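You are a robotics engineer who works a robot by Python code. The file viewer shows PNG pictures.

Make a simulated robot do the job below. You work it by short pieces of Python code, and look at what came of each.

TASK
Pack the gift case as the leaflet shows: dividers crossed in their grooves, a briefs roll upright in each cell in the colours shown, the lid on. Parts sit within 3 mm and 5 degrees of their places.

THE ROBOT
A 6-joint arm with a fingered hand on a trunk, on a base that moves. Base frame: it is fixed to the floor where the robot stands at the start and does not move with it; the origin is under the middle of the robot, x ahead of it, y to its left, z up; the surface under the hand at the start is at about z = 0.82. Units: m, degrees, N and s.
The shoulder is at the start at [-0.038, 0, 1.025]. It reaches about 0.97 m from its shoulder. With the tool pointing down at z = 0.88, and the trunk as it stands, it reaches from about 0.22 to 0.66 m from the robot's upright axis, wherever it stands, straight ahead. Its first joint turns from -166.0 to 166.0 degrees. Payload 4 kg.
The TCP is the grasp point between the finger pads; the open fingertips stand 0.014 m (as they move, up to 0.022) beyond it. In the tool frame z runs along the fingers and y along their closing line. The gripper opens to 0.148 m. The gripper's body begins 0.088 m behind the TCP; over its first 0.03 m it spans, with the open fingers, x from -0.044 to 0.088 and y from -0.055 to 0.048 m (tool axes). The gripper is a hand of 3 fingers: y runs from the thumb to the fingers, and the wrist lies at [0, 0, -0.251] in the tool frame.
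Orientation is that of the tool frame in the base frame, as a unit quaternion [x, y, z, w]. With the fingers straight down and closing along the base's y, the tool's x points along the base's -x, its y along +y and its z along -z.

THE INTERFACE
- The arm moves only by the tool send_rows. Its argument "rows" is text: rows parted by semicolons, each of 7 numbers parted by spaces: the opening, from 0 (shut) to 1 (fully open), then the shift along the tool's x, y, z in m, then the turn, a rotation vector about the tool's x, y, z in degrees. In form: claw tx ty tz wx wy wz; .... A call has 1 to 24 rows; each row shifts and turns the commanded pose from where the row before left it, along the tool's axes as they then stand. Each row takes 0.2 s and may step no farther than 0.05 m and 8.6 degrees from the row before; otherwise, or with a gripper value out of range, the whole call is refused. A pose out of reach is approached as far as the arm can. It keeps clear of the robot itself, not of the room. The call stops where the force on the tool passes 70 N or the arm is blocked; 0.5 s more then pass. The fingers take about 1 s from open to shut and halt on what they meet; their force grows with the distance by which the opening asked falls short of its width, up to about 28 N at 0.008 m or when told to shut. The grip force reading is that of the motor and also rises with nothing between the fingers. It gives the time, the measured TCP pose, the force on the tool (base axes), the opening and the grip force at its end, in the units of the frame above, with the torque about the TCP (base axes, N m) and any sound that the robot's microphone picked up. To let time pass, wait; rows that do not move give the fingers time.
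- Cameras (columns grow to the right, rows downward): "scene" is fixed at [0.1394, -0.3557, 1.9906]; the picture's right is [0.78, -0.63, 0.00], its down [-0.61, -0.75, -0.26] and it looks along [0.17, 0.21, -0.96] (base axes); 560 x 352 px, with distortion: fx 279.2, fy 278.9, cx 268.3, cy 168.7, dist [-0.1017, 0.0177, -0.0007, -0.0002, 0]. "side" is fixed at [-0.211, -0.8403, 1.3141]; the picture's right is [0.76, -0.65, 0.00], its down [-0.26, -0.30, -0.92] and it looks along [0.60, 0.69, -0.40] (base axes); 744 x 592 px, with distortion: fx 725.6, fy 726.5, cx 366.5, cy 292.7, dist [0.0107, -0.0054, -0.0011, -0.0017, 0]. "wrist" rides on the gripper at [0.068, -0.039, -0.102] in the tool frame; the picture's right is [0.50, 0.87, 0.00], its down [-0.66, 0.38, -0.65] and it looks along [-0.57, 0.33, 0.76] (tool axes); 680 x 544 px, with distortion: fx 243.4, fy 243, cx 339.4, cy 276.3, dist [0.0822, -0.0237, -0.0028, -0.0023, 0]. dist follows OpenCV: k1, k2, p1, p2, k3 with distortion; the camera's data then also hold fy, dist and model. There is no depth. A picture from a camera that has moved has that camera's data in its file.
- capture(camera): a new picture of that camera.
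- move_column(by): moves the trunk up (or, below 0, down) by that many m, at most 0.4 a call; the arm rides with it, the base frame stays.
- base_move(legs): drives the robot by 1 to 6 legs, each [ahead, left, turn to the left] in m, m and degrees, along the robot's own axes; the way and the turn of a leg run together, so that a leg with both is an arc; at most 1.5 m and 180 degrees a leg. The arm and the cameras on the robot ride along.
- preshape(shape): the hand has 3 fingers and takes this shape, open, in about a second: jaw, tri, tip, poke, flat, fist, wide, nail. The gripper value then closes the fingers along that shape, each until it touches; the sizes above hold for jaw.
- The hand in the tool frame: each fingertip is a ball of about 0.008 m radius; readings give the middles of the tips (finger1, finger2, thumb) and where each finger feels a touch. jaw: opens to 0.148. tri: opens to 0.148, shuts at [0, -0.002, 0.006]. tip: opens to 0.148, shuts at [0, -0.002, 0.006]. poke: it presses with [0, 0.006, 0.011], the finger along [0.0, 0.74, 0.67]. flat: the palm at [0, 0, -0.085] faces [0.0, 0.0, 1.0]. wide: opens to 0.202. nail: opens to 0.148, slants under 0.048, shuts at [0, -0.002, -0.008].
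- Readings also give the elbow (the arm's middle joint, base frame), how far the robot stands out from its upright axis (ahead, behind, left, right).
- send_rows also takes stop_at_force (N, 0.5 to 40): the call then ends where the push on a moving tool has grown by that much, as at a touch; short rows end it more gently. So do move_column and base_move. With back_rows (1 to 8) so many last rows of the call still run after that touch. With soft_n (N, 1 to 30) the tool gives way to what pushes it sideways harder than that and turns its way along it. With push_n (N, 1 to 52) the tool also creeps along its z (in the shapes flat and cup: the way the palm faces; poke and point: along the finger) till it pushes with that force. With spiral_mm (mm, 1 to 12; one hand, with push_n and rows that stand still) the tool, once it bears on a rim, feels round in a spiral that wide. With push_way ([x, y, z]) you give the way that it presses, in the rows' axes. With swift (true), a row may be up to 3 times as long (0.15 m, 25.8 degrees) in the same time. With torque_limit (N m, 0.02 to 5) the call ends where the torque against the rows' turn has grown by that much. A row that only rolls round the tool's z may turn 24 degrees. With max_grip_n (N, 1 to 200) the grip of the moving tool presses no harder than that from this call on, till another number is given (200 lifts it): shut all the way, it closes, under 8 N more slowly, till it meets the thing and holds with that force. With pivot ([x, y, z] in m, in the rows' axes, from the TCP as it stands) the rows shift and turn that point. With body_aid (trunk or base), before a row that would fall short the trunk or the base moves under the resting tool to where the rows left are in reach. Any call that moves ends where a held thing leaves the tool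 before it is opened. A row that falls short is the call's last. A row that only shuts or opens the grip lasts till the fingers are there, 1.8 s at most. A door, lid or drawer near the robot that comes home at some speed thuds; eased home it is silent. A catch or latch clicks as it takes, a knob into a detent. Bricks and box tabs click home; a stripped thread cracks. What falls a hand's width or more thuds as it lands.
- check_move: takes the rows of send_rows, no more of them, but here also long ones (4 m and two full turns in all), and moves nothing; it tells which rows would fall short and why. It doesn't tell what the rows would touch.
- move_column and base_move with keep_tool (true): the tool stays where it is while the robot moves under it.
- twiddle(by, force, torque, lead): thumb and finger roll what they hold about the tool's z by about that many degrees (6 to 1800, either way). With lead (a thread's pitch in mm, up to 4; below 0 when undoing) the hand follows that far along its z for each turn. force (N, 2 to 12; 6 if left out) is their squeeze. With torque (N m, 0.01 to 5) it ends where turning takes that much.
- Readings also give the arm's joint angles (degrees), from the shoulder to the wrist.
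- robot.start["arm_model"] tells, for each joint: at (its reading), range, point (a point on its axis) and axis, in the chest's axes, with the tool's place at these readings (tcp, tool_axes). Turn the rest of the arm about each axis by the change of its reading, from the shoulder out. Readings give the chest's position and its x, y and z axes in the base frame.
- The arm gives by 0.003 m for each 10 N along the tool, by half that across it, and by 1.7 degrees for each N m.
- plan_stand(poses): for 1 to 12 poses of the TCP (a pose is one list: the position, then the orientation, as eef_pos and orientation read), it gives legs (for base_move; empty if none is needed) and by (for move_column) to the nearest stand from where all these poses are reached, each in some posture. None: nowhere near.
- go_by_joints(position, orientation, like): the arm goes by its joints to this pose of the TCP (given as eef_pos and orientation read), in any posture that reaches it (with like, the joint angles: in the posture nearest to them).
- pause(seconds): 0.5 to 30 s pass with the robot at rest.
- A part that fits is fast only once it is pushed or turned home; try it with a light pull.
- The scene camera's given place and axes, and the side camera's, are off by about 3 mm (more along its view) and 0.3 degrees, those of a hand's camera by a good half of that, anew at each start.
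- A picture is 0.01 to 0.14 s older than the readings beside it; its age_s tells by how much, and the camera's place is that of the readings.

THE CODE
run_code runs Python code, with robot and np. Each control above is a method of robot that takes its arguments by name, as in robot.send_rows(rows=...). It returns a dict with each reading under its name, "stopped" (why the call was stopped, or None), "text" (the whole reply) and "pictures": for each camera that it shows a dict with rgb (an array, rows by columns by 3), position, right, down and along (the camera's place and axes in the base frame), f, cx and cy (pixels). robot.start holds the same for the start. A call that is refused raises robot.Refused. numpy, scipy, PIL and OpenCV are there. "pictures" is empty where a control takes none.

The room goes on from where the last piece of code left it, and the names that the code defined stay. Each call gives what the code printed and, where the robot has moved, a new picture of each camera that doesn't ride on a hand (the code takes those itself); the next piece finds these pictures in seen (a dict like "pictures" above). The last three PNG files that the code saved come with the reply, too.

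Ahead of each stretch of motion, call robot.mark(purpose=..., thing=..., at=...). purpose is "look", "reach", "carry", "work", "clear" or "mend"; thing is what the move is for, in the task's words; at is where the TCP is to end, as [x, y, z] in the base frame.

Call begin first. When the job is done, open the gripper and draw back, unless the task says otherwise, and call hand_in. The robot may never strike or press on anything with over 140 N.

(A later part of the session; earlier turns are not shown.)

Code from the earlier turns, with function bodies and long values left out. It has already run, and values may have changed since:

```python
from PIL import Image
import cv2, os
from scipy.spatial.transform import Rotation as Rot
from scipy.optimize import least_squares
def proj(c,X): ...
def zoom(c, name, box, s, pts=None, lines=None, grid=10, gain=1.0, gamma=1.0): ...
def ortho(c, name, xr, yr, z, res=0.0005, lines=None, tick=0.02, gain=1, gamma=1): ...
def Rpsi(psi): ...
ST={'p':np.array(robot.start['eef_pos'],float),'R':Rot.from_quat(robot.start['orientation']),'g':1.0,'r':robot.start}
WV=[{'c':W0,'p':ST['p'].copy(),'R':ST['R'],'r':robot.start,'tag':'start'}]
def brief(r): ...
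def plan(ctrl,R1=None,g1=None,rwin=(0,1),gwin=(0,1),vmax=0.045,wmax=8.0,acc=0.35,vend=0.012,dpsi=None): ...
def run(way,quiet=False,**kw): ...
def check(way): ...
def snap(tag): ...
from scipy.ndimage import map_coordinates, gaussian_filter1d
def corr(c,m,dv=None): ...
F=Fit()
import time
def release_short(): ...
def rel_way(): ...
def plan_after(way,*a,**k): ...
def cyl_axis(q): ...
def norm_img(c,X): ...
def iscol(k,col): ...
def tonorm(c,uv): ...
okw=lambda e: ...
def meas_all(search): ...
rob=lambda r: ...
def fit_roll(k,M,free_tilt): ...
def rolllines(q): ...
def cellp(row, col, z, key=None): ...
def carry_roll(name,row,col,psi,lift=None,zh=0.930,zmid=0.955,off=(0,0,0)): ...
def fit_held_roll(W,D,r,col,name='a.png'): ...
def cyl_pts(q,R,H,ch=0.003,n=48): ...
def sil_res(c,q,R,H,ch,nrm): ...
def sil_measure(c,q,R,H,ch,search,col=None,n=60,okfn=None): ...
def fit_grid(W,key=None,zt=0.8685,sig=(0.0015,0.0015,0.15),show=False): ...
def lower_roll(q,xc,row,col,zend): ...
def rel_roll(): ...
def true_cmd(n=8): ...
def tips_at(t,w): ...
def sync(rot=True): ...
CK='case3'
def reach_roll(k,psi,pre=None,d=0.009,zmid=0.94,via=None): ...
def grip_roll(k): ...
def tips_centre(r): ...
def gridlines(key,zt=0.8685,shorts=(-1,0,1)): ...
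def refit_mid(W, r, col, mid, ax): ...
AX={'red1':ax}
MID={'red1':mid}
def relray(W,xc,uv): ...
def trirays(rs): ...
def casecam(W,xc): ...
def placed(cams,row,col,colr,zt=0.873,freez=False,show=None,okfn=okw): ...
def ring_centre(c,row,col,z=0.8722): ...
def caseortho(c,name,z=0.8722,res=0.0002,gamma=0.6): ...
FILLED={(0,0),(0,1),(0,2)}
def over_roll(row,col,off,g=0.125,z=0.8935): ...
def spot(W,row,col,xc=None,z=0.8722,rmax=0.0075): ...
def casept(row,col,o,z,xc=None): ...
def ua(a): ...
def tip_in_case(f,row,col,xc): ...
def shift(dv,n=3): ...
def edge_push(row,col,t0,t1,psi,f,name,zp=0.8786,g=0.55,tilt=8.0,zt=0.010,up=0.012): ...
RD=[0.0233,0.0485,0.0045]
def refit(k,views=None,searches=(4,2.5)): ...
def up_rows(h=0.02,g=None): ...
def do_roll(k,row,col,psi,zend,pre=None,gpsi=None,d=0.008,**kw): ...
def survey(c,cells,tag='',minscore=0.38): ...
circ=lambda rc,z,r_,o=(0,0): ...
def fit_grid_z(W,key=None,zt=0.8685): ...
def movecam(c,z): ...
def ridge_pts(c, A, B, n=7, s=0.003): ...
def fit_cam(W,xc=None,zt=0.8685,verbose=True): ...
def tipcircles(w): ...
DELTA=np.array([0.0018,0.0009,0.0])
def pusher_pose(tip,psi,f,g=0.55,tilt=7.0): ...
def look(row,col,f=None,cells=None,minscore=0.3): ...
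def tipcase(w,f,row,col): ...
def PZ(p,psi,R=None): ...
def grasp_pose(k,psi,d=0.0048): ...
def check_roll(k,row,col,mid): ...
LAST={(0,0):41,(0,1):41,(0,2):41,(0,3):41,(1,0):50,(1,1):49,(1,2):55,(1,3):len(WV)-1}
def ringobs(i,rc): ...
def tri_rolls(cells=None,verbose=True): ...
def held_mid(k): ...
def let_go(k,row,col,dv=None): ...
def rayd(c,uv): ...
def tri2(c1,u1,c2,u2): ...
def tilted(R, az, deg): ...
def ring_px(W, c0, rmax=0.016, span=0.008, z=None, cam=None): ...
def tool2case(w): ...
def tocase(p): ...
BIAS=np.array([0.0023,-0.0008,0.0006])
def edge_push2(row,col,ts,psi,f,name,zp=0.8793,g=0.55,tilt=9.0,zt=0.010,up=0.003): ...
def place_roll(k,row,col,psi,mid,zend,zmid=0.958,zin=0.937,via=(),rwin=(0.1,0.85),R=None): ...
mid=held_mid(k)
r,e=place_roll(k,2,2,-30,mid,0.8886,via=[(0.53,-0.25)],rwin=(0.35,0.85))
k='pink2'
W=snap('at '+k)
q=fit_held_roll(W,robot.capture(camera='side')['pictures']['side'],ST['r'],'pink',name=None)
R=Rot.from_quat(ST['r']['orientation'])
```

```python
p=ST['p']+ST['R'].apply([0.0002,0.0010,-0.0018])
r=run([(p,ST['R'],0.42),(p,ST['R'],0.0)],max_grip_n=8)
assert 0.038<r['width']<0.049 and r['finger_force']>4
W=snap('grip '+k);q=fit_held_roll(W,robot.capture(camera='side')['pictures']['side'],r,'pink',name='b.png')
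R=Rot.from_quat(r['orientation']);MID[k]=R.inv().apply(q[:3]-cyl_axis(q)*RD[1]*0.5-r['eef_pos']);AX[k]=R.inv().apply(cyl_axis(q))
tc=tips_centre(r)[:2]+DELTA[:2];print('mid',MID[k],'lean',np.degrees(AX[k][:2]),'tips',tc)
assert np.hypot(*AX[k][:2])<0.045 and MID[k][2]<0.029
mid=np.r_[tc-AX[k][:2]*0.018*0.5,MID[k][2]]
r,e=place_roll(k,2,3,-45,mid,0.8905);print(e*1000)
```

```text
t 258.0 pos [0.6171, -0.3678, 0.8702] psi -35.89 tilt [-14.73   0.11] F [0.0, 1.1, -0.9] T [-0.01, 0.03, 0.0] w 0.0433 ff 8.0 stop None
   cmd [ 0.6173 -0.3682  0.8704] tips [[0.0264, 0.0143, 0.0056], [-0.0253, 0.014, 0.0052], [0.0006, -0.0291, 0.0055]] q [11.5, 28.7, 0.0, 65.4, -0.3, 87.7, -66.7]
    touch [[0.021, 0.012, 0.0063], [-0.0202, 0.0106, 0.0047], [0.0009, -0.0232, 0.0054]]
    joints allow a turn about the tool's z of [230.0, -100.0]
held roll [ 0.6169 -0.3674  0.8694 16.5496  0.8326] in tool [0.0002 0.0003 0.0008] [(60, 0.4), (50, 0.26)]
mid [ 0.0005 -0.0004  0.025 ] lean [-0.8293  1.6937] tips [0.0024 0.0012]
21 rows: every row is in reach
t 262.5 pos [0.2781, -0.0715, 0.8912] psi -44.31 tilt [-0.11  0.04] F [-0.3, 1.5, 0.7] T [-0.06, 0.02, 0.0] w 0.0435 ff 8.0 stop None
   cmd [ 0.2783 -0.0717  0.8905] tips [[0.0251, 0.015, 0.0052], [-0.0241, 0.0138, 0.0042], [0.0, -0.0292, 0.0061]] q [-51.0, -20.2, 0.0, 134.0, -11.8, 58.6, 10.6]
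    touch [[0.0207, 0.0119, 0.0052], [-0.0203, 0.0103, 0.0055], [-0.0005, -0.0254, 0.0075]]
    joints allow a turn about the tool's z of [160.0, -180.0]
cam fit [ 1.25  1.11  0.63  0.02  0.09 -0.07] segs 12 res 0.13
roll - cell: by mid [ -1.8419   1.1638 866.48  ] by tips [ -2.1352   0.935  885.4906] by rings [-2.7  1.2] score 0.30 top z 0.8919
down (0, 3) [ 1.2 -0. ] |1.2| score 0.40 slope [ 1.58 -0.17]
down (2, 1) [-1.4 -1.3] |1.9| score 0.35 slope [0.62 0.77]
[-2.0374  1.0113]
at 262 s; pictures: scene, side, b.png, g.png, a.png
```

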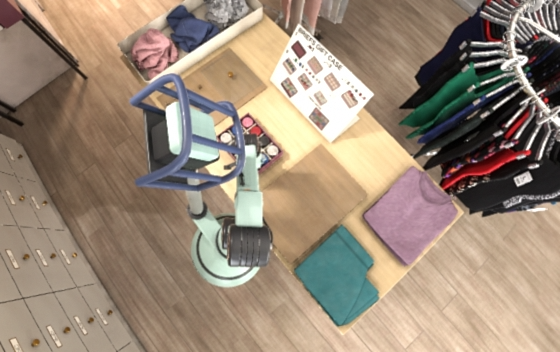

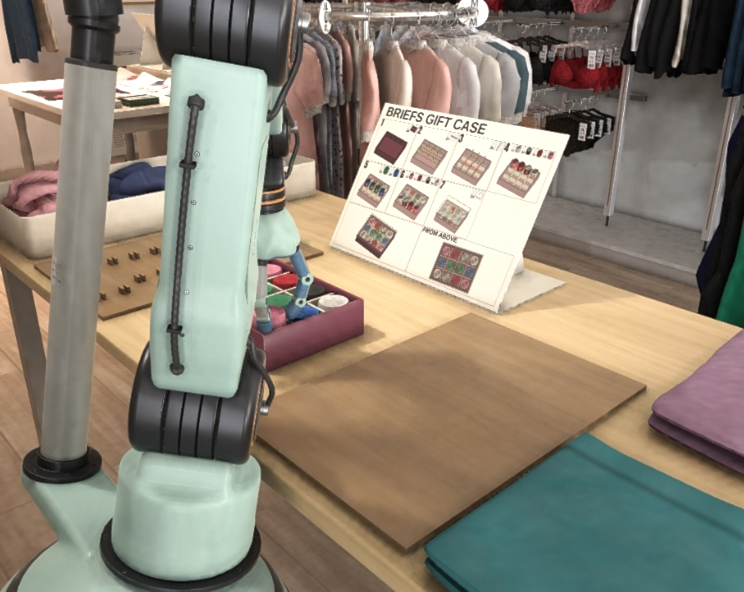

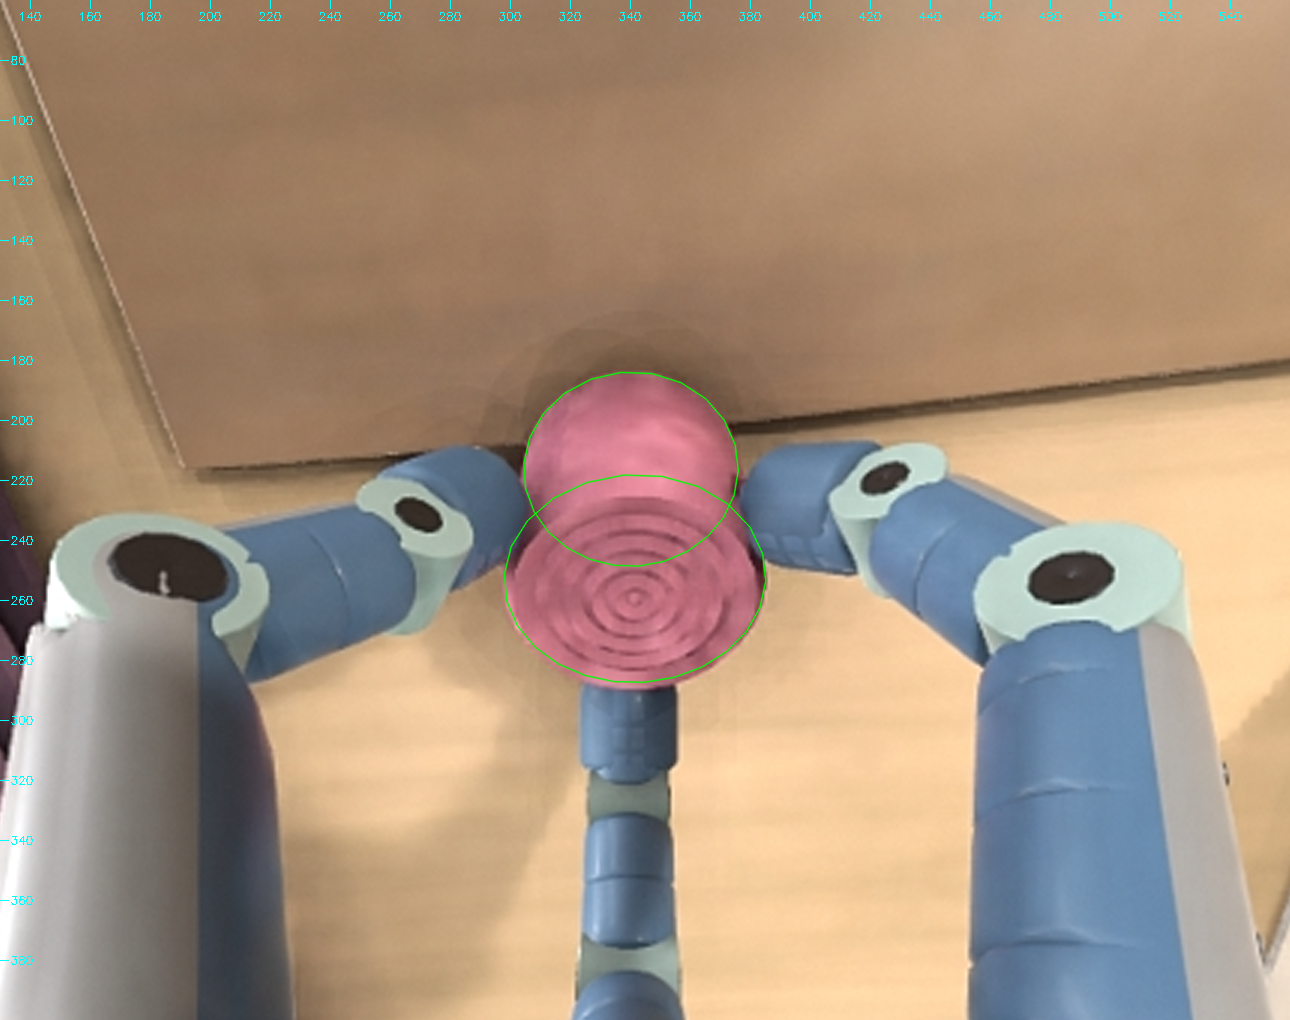

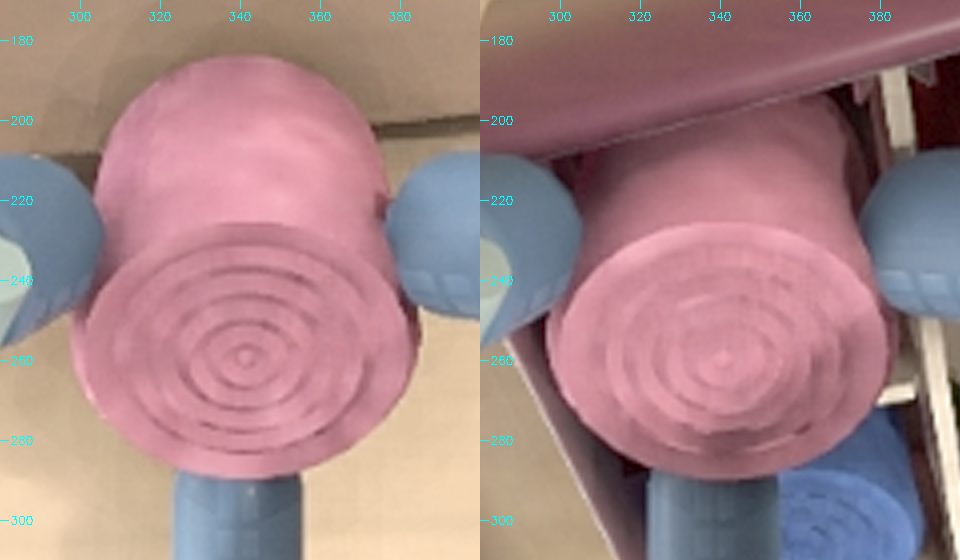

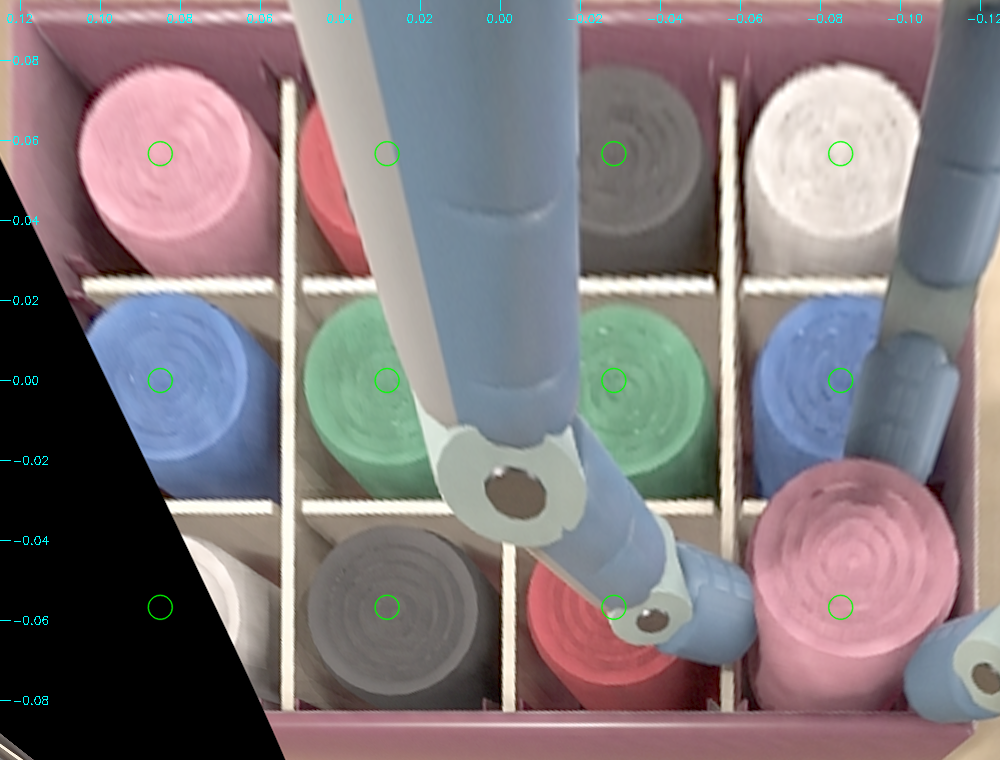

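```python
let_go(k,2,3,(0.0023,-0.0006,0.0003));brief(ST['r'])
```

```text
cam fit [ 0.33  0.44  0.92  0.04  0.07 -0.05] segs 14 res 0.13
free (0, 0) [ 1.9 -2.7] |3.3| score 0.34 slope [1.39 1.09]
free (0, 3) [ 0.7 -0.5] |0.9| score 0.31 slope [ 1.38 -0.13]
free (1, 0) [-0.  -0.7] |0.7| score 0.42 slope [0.96 1.11]
free (1, 1) [-3.1 -2.6] |4.0| score 0.38 slope [0.94 0.68]
free (1, 2) [-3.8 -0.9] |3.9| score 0.46 slope [0.93 0.28]
free (2, 1) [-1.5 -1.5] |2.1| score 0.35 slope [0.54 0.69]
free (2, 3) [ 2.2 -2.4] |3.3| score 0.45 slope [ 0.56 -0.15]
t 264.4 pos [0.2799, -0.0732, 0.9074] psi -44.31 tilt [-0.11  0.04] F [-0.5, 0.2, 0.0] T [0.01, -0.02, 0.0] w 0.0676 ff 0.1 stop None
   cmd [ 0.2806 -0.0723  0.9068] tips [[0.0358, 0.0216, 0.0063], [-0.0364, 0.0214, 0.0059], [-0.0003, -0.0422, 0.0059]] q [-51.1, -21.5, 0.0, 132.0, -11.5, 61.7, 10.0]
    joints allow a turn about the tool's z of [160.0, -180.0]
at 264 s; pictures: scene, side, a.png
```

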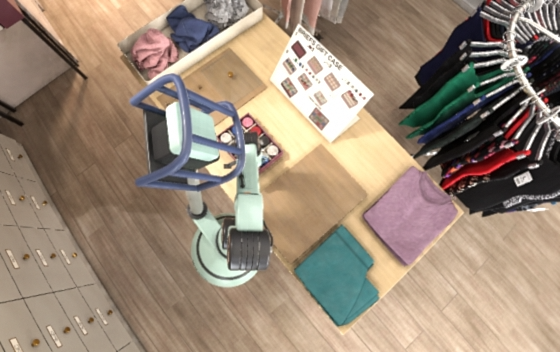

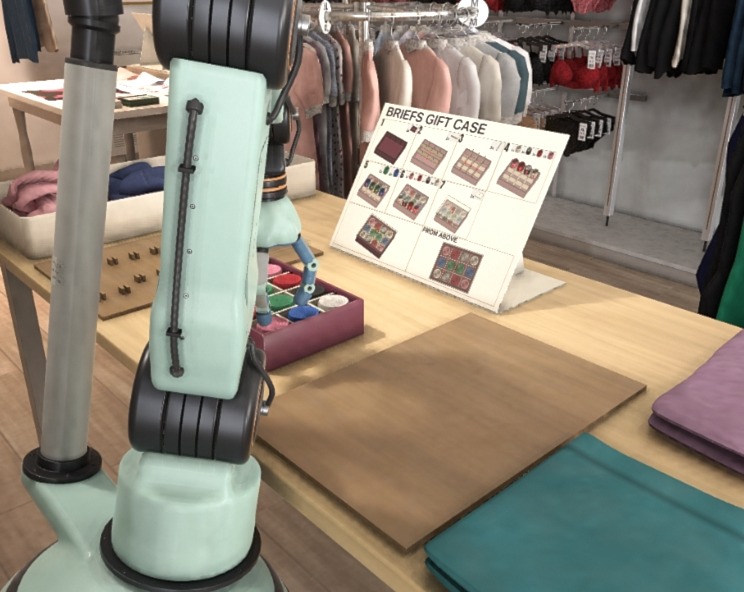

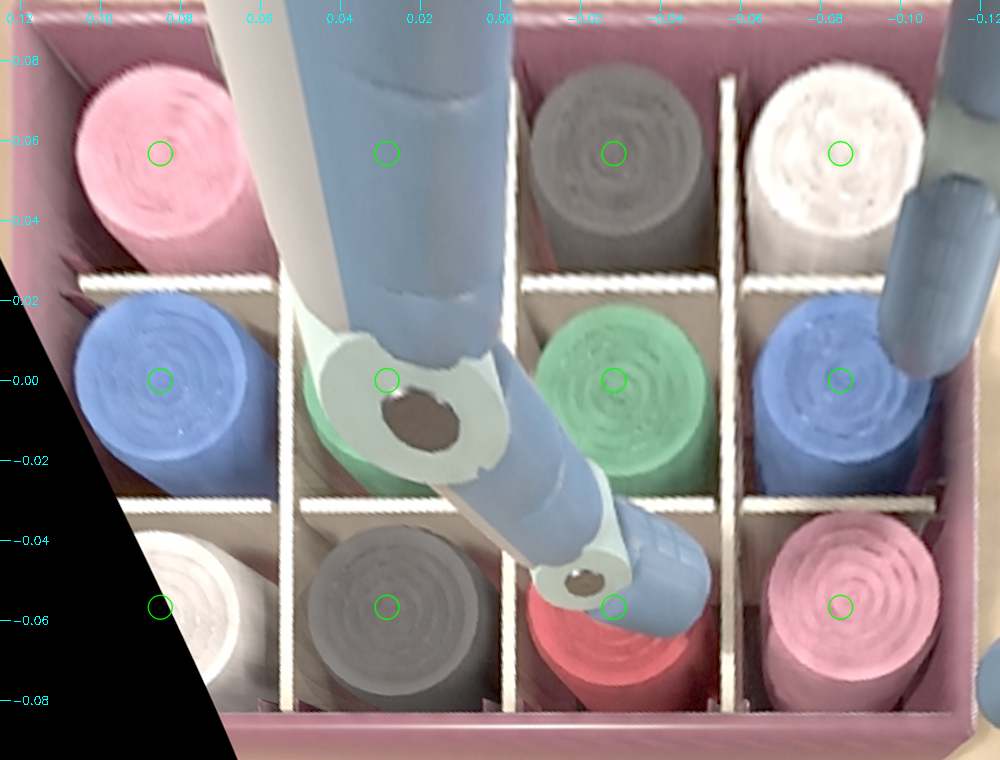

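```python
from scipy.ndimage import gaussian_filter
COL={(0,0):'pink',(0,1):'red',(0,2):'black',(0,3):'white',(1,0):'blue',(1,1):'green',(1,2):'green',(1,3):'blue',(2,0):'white',(2,1):'black',(2,2):'red',(2,3):'pink'}
def handmask(w):
    # pixels covered by the hand: capsules along each finger, from the readings
    m=np.zeros((544,680),np.uint8);c=w['cc'];T=tool2case(w)
    for t in w['r']['fingertips']:
        t=np.array(t);u=t[:2]/np.linalg.norm(t[:2]);r0=np.linalg.norm(t[:2])
        pts=[np.r_[u*r0,0.006],np.r_[u*(r0+0.011),-0.014],np.r_[u*(r0*0.75+0.032),-0.045],np.r_[u*0.035,-0.09]]
        for a,b in zip(pts[:-1],pts[1:]):
            for s in np.linspace(0,1,12):
                X=T(a+(b-a)*s+DELTA);v=X-c['position'];d=v@c['along']
                if d>0.015:
                    uv=proj(c,X)
                    if np.abs(uv).max()<1500: cv2.circle(m,(int(uv[0]),int(uv[1])),int(243*0.0135*np.linalg.norm(v)/d**2),1,-1)
    return m
def outline(w,rc,z=0.872,r0=0.0213,held=False,span=0.0055):
    c=w['cc'];c0=np.array([(1-rc[0])*0.0567,(1.5-rc[1])*0.0567]);v=np.r_[c0,z]-c['position']
    if v@c['along']/np.linalg.norm(v)<0.55: return None
    if 'mask' not in w: w['mask']=handmask(w)
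    res=0.0002;n=160;g=(np.arange(2*n+1)-n)*res;X,Y=np.meshgrid(g,g,indexing='ij')
    uv=proj(c,np.stack([X+c0[0],Y+c0[1],np.full_like(X,z)],-1)).astype(np.float32)
    I=cv2.remap(np.asarray(w['c']['rgb']),uv[...,0],uv[...,1],cv2.INTER_CUBIC).astype(np.float32)
    bad=cv2.remap(w['mask'],uv[...,0],uv[...,1],cv2.INTER_NEAREST,borderValue=1)>0
    bad|=(uv[...,0]<3)|(uv[...,1]<3)|(uv[...,0]>676)|(uv[...,1]>540)
    L=np.log(I+20);Gx=gaussian_filter(L,(1.5,1.5,0),order=(1,0,0));Gy=gaussian_filter(L,(1.5,1.5,0),order=(0,1,0))
    tt=np.linspace(0,2*np.pi,120,endpoint=False);C,S=np.cos(tt),np.sin(tt);rr=np.arange(0.0145,0.0285,res)
    def prof(o,rr):
        a=(o[0]+rr[:,None]*C)/res+n;b=(o[1]+rr[:,None]*S)/res+n
        G=np.stack([map_coordinates(Gx[...,k],[a,b],order=1)*C+map_coordinates(Gy[...,k],[a,b],order=1)*S for k in range(3)],-1)
        return np.linalg.norm(G,axis=-1),map_coordinates(bad.astype(float),[a,b],order=0)>0
    G,B=prof([0,0],rr);Gn=G/(np.percentile(G,90,axis=0)+0.01);Gn=np.where(B,0,np.minimum(Gn,1.3))
    gg=np.arange(-span,span+1e-6,0.00025);best=(-1,None)
    for a in gg:
        for b in gg:
            d=a*C+b*S;r_=d+np.sqrt(r0**2-(a*a+b*b-d*d));s=Gn[np.clip(np.round((r_-rr[0])/res).astype(int),0,len(rr)-1),np.arange(120)].mean()
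            if s>best[0]: best=(s,np.array([a,b]))
    o=best[1];rr2=r0+np.arange(-6,7)*res
    for it in range(2):
        G,B=prof(o,rr2);i=G.argmax(0);ok=(i>0)&(i<12)&~B.any(0)&(G.max(0)>0.012);j=np.arange(120);i=np.clip(i,1,11)
        sub=0.5*(G[i-1,j]-G[i+1,j])/(G[i-1,j]-2*G[i,j]+G[i+1,j]-1e-9);P_=o+(rr2[i]+sub*res)[:,None]*np.c_[C,S]
        if ok.sum()<45: return None
        f=lambda u:np.r_[(np.hypot(*(P_[ok]-u[:2]*1e-3).T)-u[2]*1e-3)/0.00025,(u[2]-r0*1e3)/0.06]
        s=least_squares(f,np.r_[o*1e3,r0*1e3],loss='cauchy');o=s.x[:2]*1e-3
    d=np.r_[c0+o,z]-c['position'];return o*1000,s.x[2],int((np.abs(s.fun[:-1])<1.5).sum()),d[:2]/-d[2]
OC={}
def roll_table(cells=None,verbose=True):
    out={}
    for rc in cells or sorted(FILLED):
        ob=[]
        for i in range(LAST[rc],len(WV)):
            if 'cc' not in WV[i]: continue
            if (i,rc) not in OC: OC[i,rc]=outline(WV[i],rc)
            if OC[i,rc] is not None and OC[i,rc][2]>=55 and np.hypot(*OC[i,rc][3])<1.6: ob.append((i,)+OC[i,rc])
        if not ob: print(rc,'no view');continue
        f=lambda u:np.r_[np.concatenate([(u[:2]+sl*u[2]-o)/(0.3*np.hypot(1,np.hypot(*sl)))*np.sqrt(n/110) for i,o,r_,n,sl in ob]),(u[2]+0.3)/0.5]
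        s=least_squares(f,np.zeros(3),loss='soft_l1');out[rc]=s.x
        print(rc,COL[rc],'xy',np.round(s.x[:2],1),'|%.1f|'%np.hypot(*s.x[:2]),'z %.4f'%(0.872+s.x[2]/1000),'n',len(ob),'rms %.2f'%np.sqrt(np.mean([(o-s.x[:2]-sl*s.x[2])**2 for i,o,r_,n,sl in ob])))
        if verbose:
            for i,o,r_,n,sl in ob[-7:]: print('     ',i,np.round(o,1),'r %.1f'%r_,n,np.round(sl,2),'res',np.round(o-s.x[:2]-sl*s.x[2],1))
    return out
t0=time.time();RT=roll_table();print(time.time()-t0,LAST)
```

```text
(0, 0) pink xy [ 0.8 -0.3] |0.9| z 0.8717 n 9 rms 0.11
      48 [ 0.6 -0.2] r 21.4 107 [ 0.69 -0.17] res [-0.   0.1]
      49 [ 0.7 -0.2] r 21.4 78 [ 0.62 -0.15] res [ 0. -0.]
      67 [ 0.4 -0.3] r 21.3 79 [ 0.77 -0.19] res [-0.2 -0.1]
      68 [ 0.3 -0.3] r 21.3 78 [ 0.76 -0.2 ] res [-0.2 -0. ]
      72 [ 0.7 -0.4] r 21.6 60 [1.07 0.13] res [ 0.2 -0.1]
      73 [ 0.4 -0.4] r 21.7 66 [1.53 0.19] res [ 0.1 -0. ]
      74 [ 0.5 -0.3] r 21.7 76 [1.34 0.17] res [0.1 0.1]
(0, 1) red xy [0.7 1.3] |1.5| z 0.8715 n 13 rms 0.18
      61 [0.7 1.4] r 21.4 72 [-0.17  0.34] res [-0.   0.2]
      62 [0.6 0.6] r 21.3 90 [-0.15  0.65] res [-0.1 -0.4]
      63 [0.6 0.8] r 21.3 102 [-0.16  0.63] res [-0.1 -0.2]
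      65 [0.2 1.7] r 21.3 120 [ 0.64 -0.57] res [-0.1  0.1]
      66 [0.4 1.7] r 21.3 120 [ 0.57 -0.5 ] res [0.  0.1]
      74 [-0.   1.7] r 21.4 80 [ 1.34 -0.23] res [0.  0.2]
      80 [0.1 1.3] r 21.5 112 [1.42 0.43] res [0.2 0.2]
(0, 2) black xy [ 2.  -0.6] |2.1| z 0.8715 n 12 rms 0.16
      57 [ 1.9 -0.8] r 21.2 61 [-0.08  0.13] res [-0.2 -0.1]
      61 [ 1.9 -0.6] r 21.6 95 [-0.16 -0.17] res [-0.1 -0. ]
      62 [ 2.  -0.9] r 21.3 86 [-0.14  0.21] res [-0.1 -0.2]
      63 [ 2.  -0.8] r 21.3 78 [-0.15  0.19] res [-0.1 -0.1]
      65 [1.7 0.1] r 21.4 94 [ 0.66 -1.07] res [0.1 0.2]
      66 [1.8 0.1] r 21.4 73 [ 0.58 -0.93] res [0.1 0.3]
      84 [ 1.4 -0.6] r 21.5 97 [1.38 0.28] res [0.1 0.2]
(0, 3) white xy [1.3 0.3] |1.4| z 0.8718 n 8 rms 0.19
      61 [1.5 0.5] r 21.5 81 [-0.17 -0.65] res [0.1 0. ]
      62 [1.1 0.3] r 21.4 77 [-0.14 -0.21] res [-0.2 -0. ]
      63 [1.1 0.2] r 21.5 76 [-0.16 -0.23] res [-0.2 -0.1]
      72 [1.4 0.9] r 21.8 87 [ 1.08 -0.85] res [0.3 0.4]
      80 [1.1 0.5] r 21.8 106 [ 1.43 -0.41] res [0.1 0.1]
      83 [1.  0.1] r 21.9 61 [ 1.58 -0.17] res [-0.  -0.3]
      84 [1.1 0.1] r 21.9 66 [ 1.38 -0.13] res [ 0.1 -0.2]
(1, 0) blue xy [1.9 0.3] |1.9| z 0.8717 n 9 rms 0.19
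      65 [2.  0.2] r 21.2 62 [ 0.18 -0.1 ] res [ 0.2 -0.1]
      67 [1.8 0.3] r 21.2 71 [ 0.35 -0.19] res [-0.  0.]
      68 [1.8 0.4] r 21.2 69 [ 0.35 -0.19] res [-0.   0.1]
      74 [1.6 0.2] r 21.4 65 [0.94 0.17] res [0. 0.]
      75 [ 1.5 -0.5] r 21.3 78 [1.24 0.15] res [ 0.  -0.7]
      76 [1.5 0.3] r 21.4 91 [1.22 0.14] res [-0.   0.1]
      84 [1.6 0.2] r 21.5 81 [0.97 1.11] res [-0.   0.3]
(1, 1) green xy [ 1.  -0.2] |1.0| z 0.8715 n 15 rms 0.18
      65 [1.  0.3] r 21.3 69 [ 0.17 -0.58] res [0.1 0.2]
      66 [1.1 0.2] r 21.4 74 [ 0.15 -0.51] res [0.2 0.1]
      67 [0.8 0.3] r 21.3 87 [ 0.34 -0.62] res [0.  0.2]
      68 [0.8 0.4] r 21.3 87 [ 0.34 -0.62] res [0.  0.3]
      74 [0.6 0.1] r 21.5 63 [ 0.93 -0.24] res [0.1 0.2]
      79 [ 0.6 -0.1] r 21.5 67 [1.16 0.49] res [0.2 0.4]
      80 [ 0.7 -0.1] r 21.5 105 [1.01 0.42] res [0.2 0.3]
(1, 2) green xy [-1.6 -1. ] |1.9| z 0.8715 n 6 rms 0.24
      61 [-1.  -0.3] r 21.4 71 [-0.68 -0.16] res [0.2 0.6]
      67 [-1.9 -0.6] r 21.5 106 [ 0.32 -1.06] res [-0.1 -0.2]
      68 [-1.8 -0.4] r 21.5 98 [ 0.32 -1.05] res [-0.1  0.1]
      72 [-1.9 -0.7] r 21.5 61 [ 0.72 -0.53] res [-0. -0.]
      80 [-1.8 -1.1] r 21.6 73 [ 0.99 -0.  ] res [ 0.2 -0.1]
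      84 [-2.3 -1.4] r 21.4 67 [0.94 0.27] res [-0.3 -0.2]
(1, 3) blue xy [ 1.8 -1.4] |2.3| z 0.8716 n 8 rms 0.18
      67 [ 1.7 -0.9] r 21.7 98 [ 0.35 -1.49] res [ 0.  -0.1]
      68 [ 1.7 -0.7] r 21.7 105 [ 0.35 -1.48] res [0.  0.2]
      72 [ 1.7 -0.9] r 21.4 104 [ 0.75 -0.87] res [0.1 0.1]
      74 [ 1.5 -0.8] r 21.5 83 [ 0.93 -1.07] res [0.  0.2]
      79 [ 1.3 -0.8] r 21.3 58 [ 1.16 -0.47] res [-0.1  0.4]
      80 [ 1.7 -1.2] r 21.6 107 [ 1.01 -0.42] res [0.2 0. ]
      84 [ 1.3 -1.5] r 21.5 77 [ 0.97 -0.14] res [-0.2 -0.2]
(2, 0) white xy [-1.8  2.3] |2.9| z 0.8717 n 2 rms 0.03
      76 [-2.   2.2] r 21.4 80 [0.69 0.16] res [0. 0.]
      79 [-2.   1.9] r 21.5 71 [0.65 0.99] res [-0. -0.]
(2, 1) black xy [-0.2 -0.9] |1.0| z 0.8715 n 4 rms 0.12
      68 [ 0.1 -0.6] r 21.3 85 [-0.09 -0.63] res [0.2 0. ]
      72 [-0.4 -0.8] r 21.3 92 [ 0.4 -0.2] res [ 0. -0.]
      83 [-0.5 -1.3] r 21.3 110 [0.63 0.76] res [-0.  0.]
      84 [-0.7 -1.3] r 21.3 108 [0.54 0.69] res [-0.2 -0. ]
(2, 2) red xy [2.4 0.1] |2.4| z 0.8717 n 1 rms 0.00
      80 [2.2 0.1] r 21.5 105 [0.6  0.01] res [-0.  0.]
(2, 3) pink xy [ 3.4 -3.4] |4.9| z 0.8717 n 1 rms 0.00
      84 [ 3.3 -3.4] r 21.5 111 [ 0.57 -0.15] res [0. 0.]
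27.795413732528687 {(0, 0): 41, (0, 1): 41, (0, 2): 41, (0, 3): 60, (1, 0): 50, (1, 1): 49, (1, 2): 61, (1, 3): 63, (2, 1): 68, (2, 0): 76, (2, 2): 80, (2, 3): 84}
at 264 s; pictures: none, as the robot has not moved
```

```python
def wallprof(w,side,z=0.8746,span=0.012):
    c=w['cc'];t=np.arange(-span,span,0.0001);img=np.asarray(w['c']['rgb']).astype(np.float32)
    if 'mask' not in w: w['mask']=handmask(w)
    ax,sg=side;half=(0.0864,0.1148)[ax];oth=np.linspace(-1,1,25)*(0.1,0.072)[ax];out=[]
    for s in oth:
        X=np.zeros((len(t),3));X[:,ax]=sg*(half+t);X[:,1-ax]=s;X[:,2]=z;v=X[len(t)//2]-c['position']
        if v@c['along']/np.linalg.norm(v)<0.6 or np.hypot(*v[:2])/-v[2]>1.5: continue
        uv=proj(c,X)
        if uv.min()<3 or uv[:,0].max()>676 or uv[:,1].max()>540 or w['mask'][uv[:,1].astype(int),uv[:,0].astype(int)].any(): continue
        out.append((np.stack([map_coordinates(img[...,k],[uv[:,1],uv[:,0]],order=1) for k in range(3)],-1),sg*v[ax]/-v[2]))
    if len(out)<5: return None
    return t,np.median([o[0] for o in out],0),np.mean([o[1] for o in out])
ims=[]
for side in((0,1),(0,-1),(1,1),(1,-1)):
    L=[]
    for i in range(43,len(WV)):
        if 'cc' in WV[i]:
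            o=wallprof(WV[i],side)
            if o is not None: L.append((o[2],i,o[1]))
    L.sort(key=lambda a:a[0]);im=np.zeros((26*32,480+110,3),np.uint8)
    for j,(sl,i,pr) in enumerate(L[:32]):
        im[j*26:(j+1)*26-2,:480]=np.repeat(255*(pr/255)**0.7,2,0)[None];cv2.putText(im,'%d %.2f'%(i,sl),(484,j*26+16),0,0.45,(255,255,0),1)
    for x in(180,240,300): im[::3,x]=(0,255,0)
    ims.append(im)
Image.fromarray(np.hstack(ims[:2])).save('a.png');Image.fromarray(np.hstack(ims[2:])).save('b.png')
```

```text
at 264 s; pictures: a.png, b.png
```

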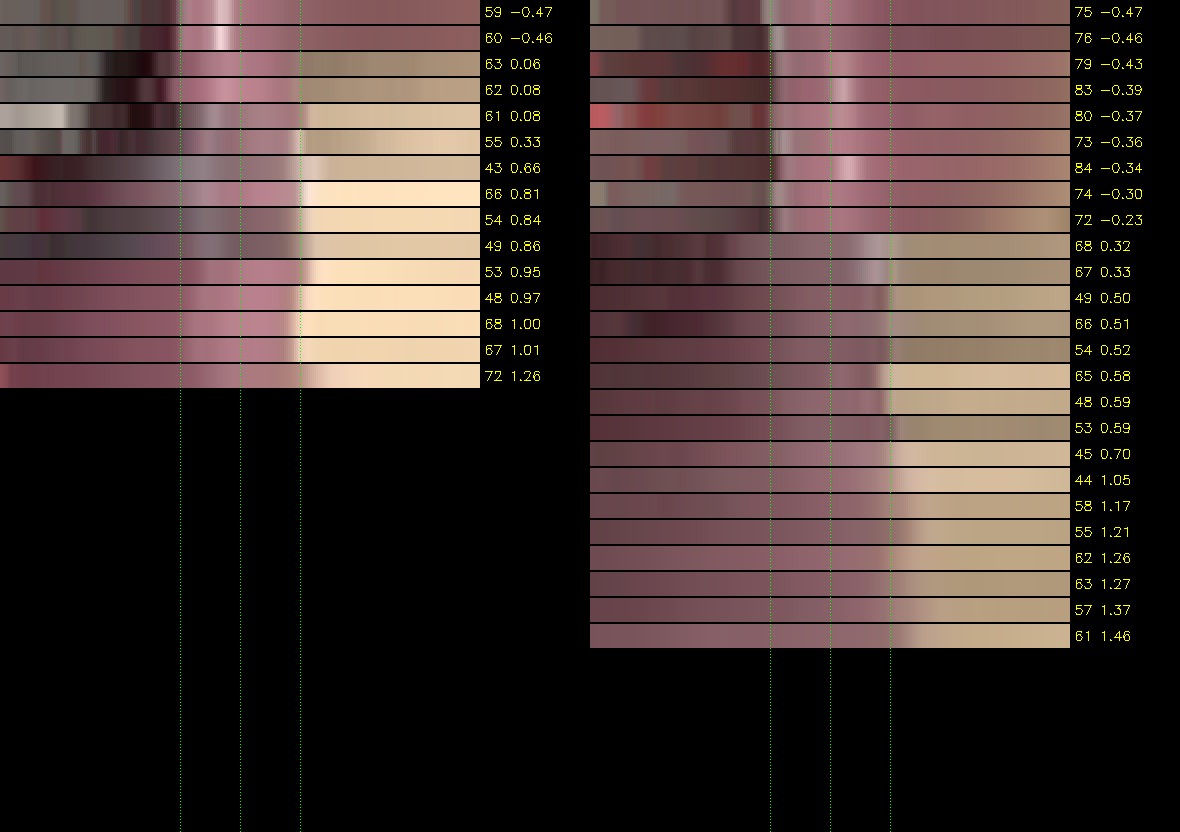

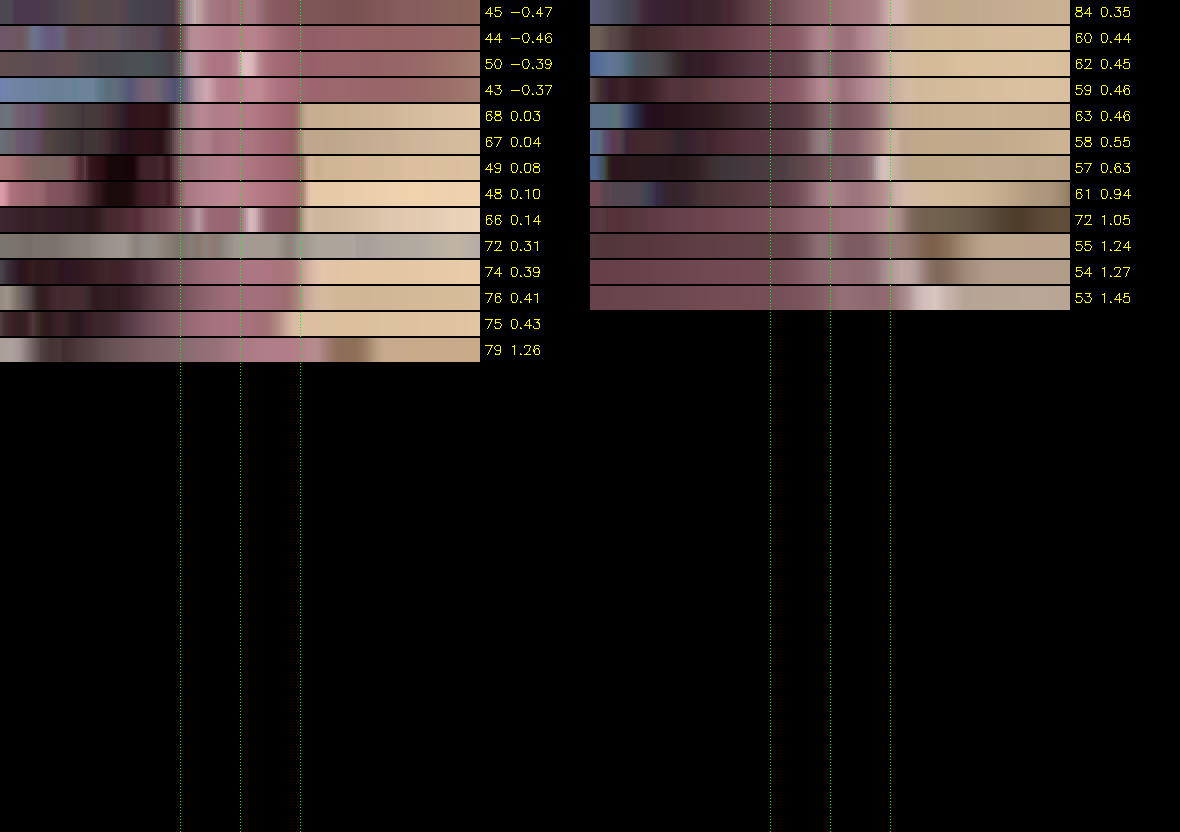

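```python
def pos1(i,rc):
    o=outline(WV[i],rc)
    if o is None: return None
    return np.round(o[0]+0.4*o[3],1),o[2]
for rc,ii in(((1,0),(43,44,45,48,49,50,65)),((1,2),(54,55,57,58,61,62,67)),((0,3),(58,59,60,61)),((1,3),(58,61,62,63,67)),((2,1),(66,67,68,72)),((2,0),(74,75,76,79,80))):
    print(rc,[(i,pos1(i,rc)) for i in ii])
for i in(79,80,83,84):
    w=WV[i];print(i,w['tag'],'act-read',np.round((tool2case(w)([0,0,0])-tocase(w['p']))*1000,1))
print('act-cmd',np.round((tool2case(WV[-1])([0,0,0])-tocase(ST['p']))*1000,1))
```

```text
(1, 0) [(43, (array([-0.8,  4.2]), 92)), (44, (array([-3.8,  3. ]), 71)), (45, None), (48, (array([4.1, 1.1]), 93)), (49, (array([4.1, 1. ]), 99)), (50, (array([1.8, 0.3]), 88)), (65, (array([2.1, 0.2]), 62))]
(1, 2) [(54, (array([ 3.7, -1.8]), 93)), (55, (array([ 0.5, -1. ]), 93)), (57, (array([ 0.3, -1. ]), 64)), (58, (array([0.3, 3.9]), 62)), (61, (array([-1.3, -0.4]), 71)), (62, None), (67, (array([-1.7, -1.1]), 106))]
(0, 3) [(58, (array([2.1, 1.1]), 106)), (59, (array([2.2, 1.2]), 89)), (60, (array([1.3, 0.3]), 89)), (61, (array([1.4, 0.2]), 81))]
(1, 3) [(58, (array([-1.4, -2.7]), 115)), (61, (array([-1.5, -2.8]), 87)), (62, (array([-1. , -2.7]), 100)), (63, (array([ 1.7, -1.7]), 97)), (67, (array([ 1.9, -1.5]), 98))]
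(2, 1) [(66, (array([ 0.3, -3. ]), 86)), (67, (array([ 0.2, -2.7]), 88)), (68, (array([ 0. , -0.9]), 85)), (72, (array([-0.2, -0.9]), 92))]
(2, 0) [(74, (array([-3.6, -0.7]), 90)), (75, (array([-2.4,  0.1]), 80)), (76, (array([-1.7,  2.3]), 80)), (79, (array([-1.7,  2.3]), 71)), (80, None)]
79 down red2 act-read [0.4 0.1 1.2]
80 free red2 act-read [ 0.8 -0.2  0.1]
83 down pink2 act-read [0.8 0.2 0.3]
84 free pink2 act-read [0.6 0.  0.6]
act-cmd [-0.1 -0.9  1.2]
at 264 s; pictures: none, as the robot has not moved
```

```python
for i in(33,34,35,36):
    r_=WV[i]['r'];print(i,WV[i]['tag'],r_['eef_pos'],'F',r_['contact_force'],r_.get('mean force'),'T',r_['torque'],'tips',r_['fingertips'],'touch',r_.get('touch'),pos1(i,(0,3)))
    T=tool2case(WV[i]);print('    tips rel cell',[np.round(tipcase(WV[i],f,0,3)*1000,1) for f in range(3)])
ims=[ortho(WV[i]['cc'],None,(0.02,0.095),(-0.122,-0.047),0.8718,res=0.0002,tick=0.01,gamma=0.7) for i in(33,34,35,36)]
Image.fromarray(np.hstack(ims)).save('a.png')
```

```text
33 free white1 [0.3935, -0.067, 0.8915] F [-0.4, -0.2, 0.5] [-0.22, 0.1, -0.15] T [0.01, 0.04, 0.02] tips [[0.0276, 0.0161, 0.006], [-0.0268, 0.0151, 0.0063], [0.0002, -0.032, 0.0052]] touch [None, [-0.0249, 0.0202, 0.0142], None] (array([3.4, 3.4]), 80)
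    tips rel cell [array([  9.3,  34. , 885.9]), array([ 22.4, -18.8, 885.9]), array([-30. ,  -4.9, 886.8])]
34 press white [0.3951, -0.0632, 0.8872] F [0.2, 0.1, 1.3] None T [-0.02, -0.02, 0.01] tips [[0.015, 0.0078, 0.0063], [-0.0148, 0.008, 0.0064], [0.0003, -0.0162, 0.0053]] touch [None, [-0.0131, 0.0073, 0.0151], None] None
    tips rel cell [array([  6.7,  22.6, 881.8]), array([ 14.6,  -6.1, 881.8]), array([-12.7,   2.2, 882.8])]
35 slid white [0.3924, -0.0668, 0.8875] F [0.7, 1.4, 3.9] None T [-0.01, 0.0, -0.02] tips [[0.014, 0.0093, 0.0066], [-0.015, 0.0091, 0.0066], [0.0003, -0.0162, 0.0053]] touch [None, [-0.0141, 0.0082, 0.0149], [0.0019, -0.0178, 0.0149]] None
    tips rel cell [array([  6.5,  19.4, 881.6]), array([ 13.8,  -8.7, 881.7]), array([-14.6,  -0.4, 883. ])]
36 pusher white [0.3912, -0.0822, 0.8903] F [0.0, 0.1, 0.0] None T [-0.01, -0.01, 0.01] tips [[0.0426, 0.0236, 0.0066], [-0.0421, 0.0237, 0.0052], [0.0002, -0.0483, 0.0067]] touch None (array([3.2, 3.1]), 95)
    tips rel cell [array([ 12.1,  34.2, 878.4]), array([ 31.7, -47.6, 888.7]), array([-48.1, -23. , 887.2])]
at 264 s; pictures: a.png
```

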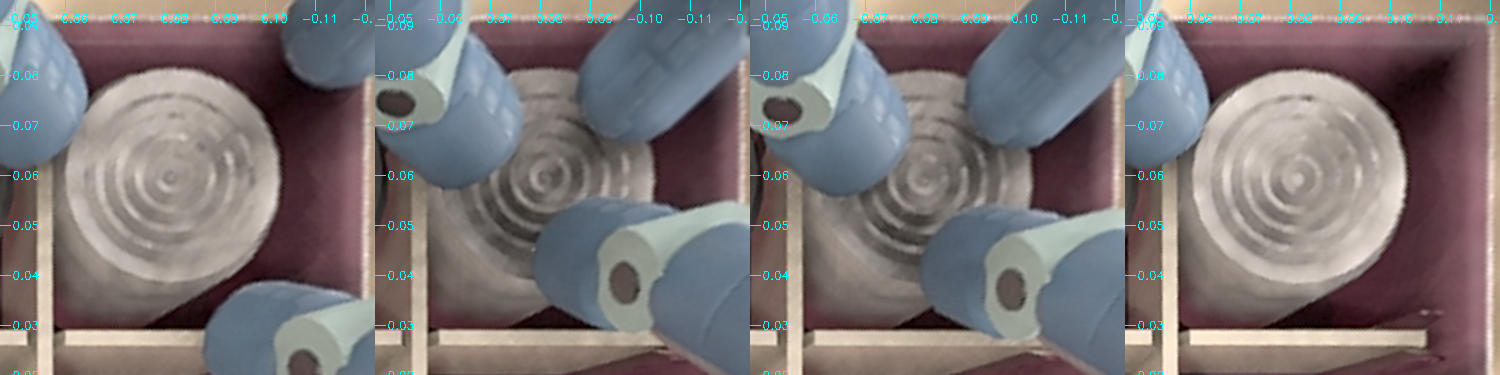

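```python
BIAS=np.array([0.0006,-0.0003,0.0008])
def look(row,col,f=None):
    W=snap('look');w=WV[-1];w['cc']=c=fit_cam(W);w['cmd']=ST['p'].copy();LAST[row,col]=len(WV)-1
    if f is not None: print('tip',np.round(1000*tipcase(w,f,row,col),1),'act-cmd',np.round((tool2case(w)([0,0,0])-tocase(ST['p']))*1000,1))
    print('roll',pos1(len(WV)-1,(row,col)));caseortho(c,'a.png',res=0.00025);return c
ts=np.array([(27.6,-16.3),(26.3,-16.3),(25.0,-16.0),(23.6,-14.9),(22.5,-14.0),(22.0,-13.6)])*1e-3
r=edge_push2(2,3,ts,-60,1,'pink',zp=0.8795)
c=look(2,3,1)
```

```text
14 rows: every row is in reach
t 267.4 pos [0.2611, -0.0613, 0.8921] psi -60.37 tilt [-7.56  4.5 ] F [0.6, 0.0, 0.3] T [-0.04, -0.03, -0.03] w 0.0801 ff 0.0 stop None
   cmd [ 0.2602 -0.0615  0.8921] tips [[0.042, 0.0244, 0.0055], [-0.0423, 0.024, 0.0062], [0.0002, -0.048, 0.0057]] q [-46.6, -19.9, 0.0, 133.4, -0.9, 59.5, 16.5]
    touch [None, [-0.0399, 0.0232, 0.0117], None]
    joints allow a turn about the tool's z of [150.0, -180.0]
cam fit [-0.8   0.58 -0.01  0.07  0.12 -0.11] segs 13 res 0.06
tip [ 22.6 -14.2 879.4] act-cmd [ 1.5 -0.5  0.9]
roll (array([ 1.9, -2.3]), 95)
at 267 s; pictures: scene, side, a.png
```

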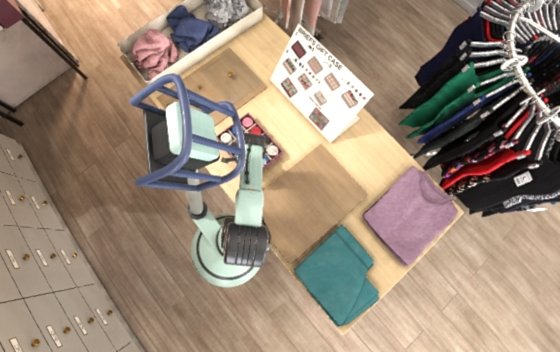

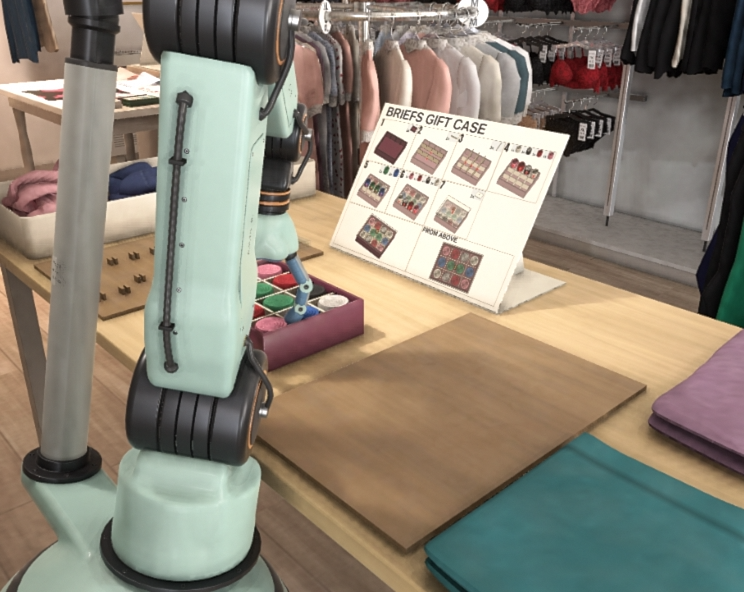

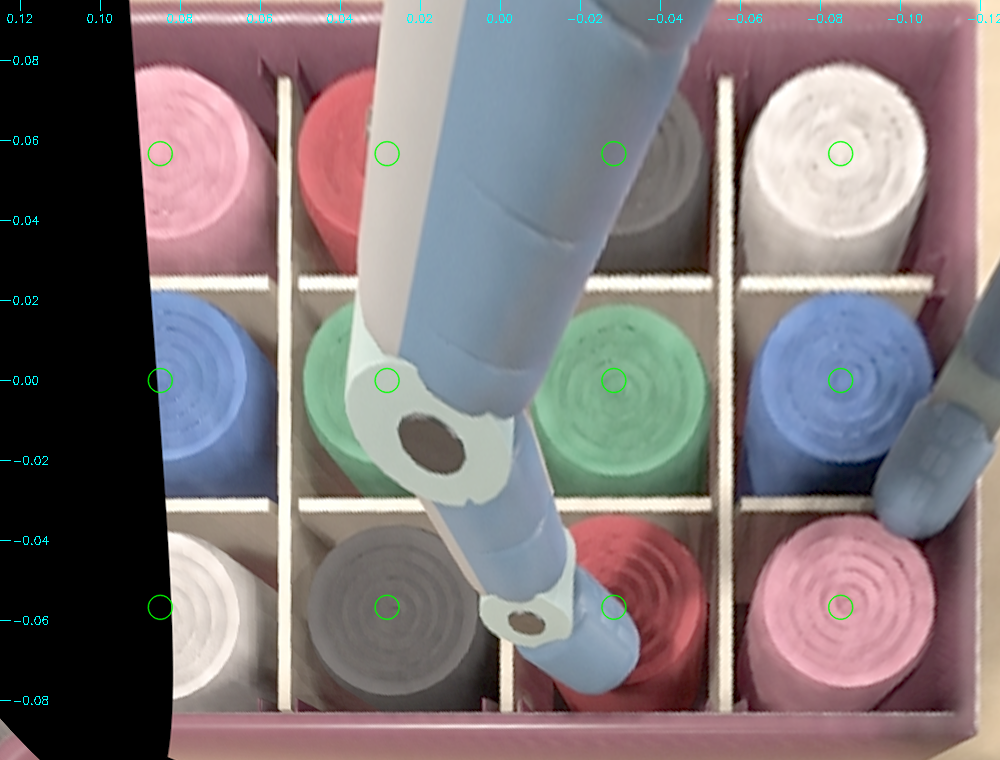

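```python
r=shift((-0.0010,0.0028,0),3);c=look(2,3,1)
```

```text
t 268.1 pos [0.2592, -0.0597, 0.8911] psi -60.36 tilt [-7.46  4.45] F [0.6, -0.6, 1.7] T [-0.04, -0.05, -0.01] w 0.0804 ff 0.1 stop None
   cmd [ 0.2592 -0.0587  0.8921] tips [[0.042, 0.0244, 0.0055], [-0.0444, 0.0233, 0.0058], [0.0002, -0.048, 0.0057]] q [-47.3, -19.7, 0.0, 133.3, -1.2, 59.4, 17.4]
    touch [None, [-0.0403, 0.0229, 0.012], None]
    joints allow a turn about the tool's z of [150.0, -190.0]
cam fit [ 0.54 -0.04  0.38  0.07  0.09 -0.04] segs 12 res 0.05
tip [ 21.7 -14.1 879.6] act-cmd [ 1.2 -1.   0.8]
roll (array([ 0.6, -0.5]), 94)
at 268 s; pictures: scene, side, a.png
```

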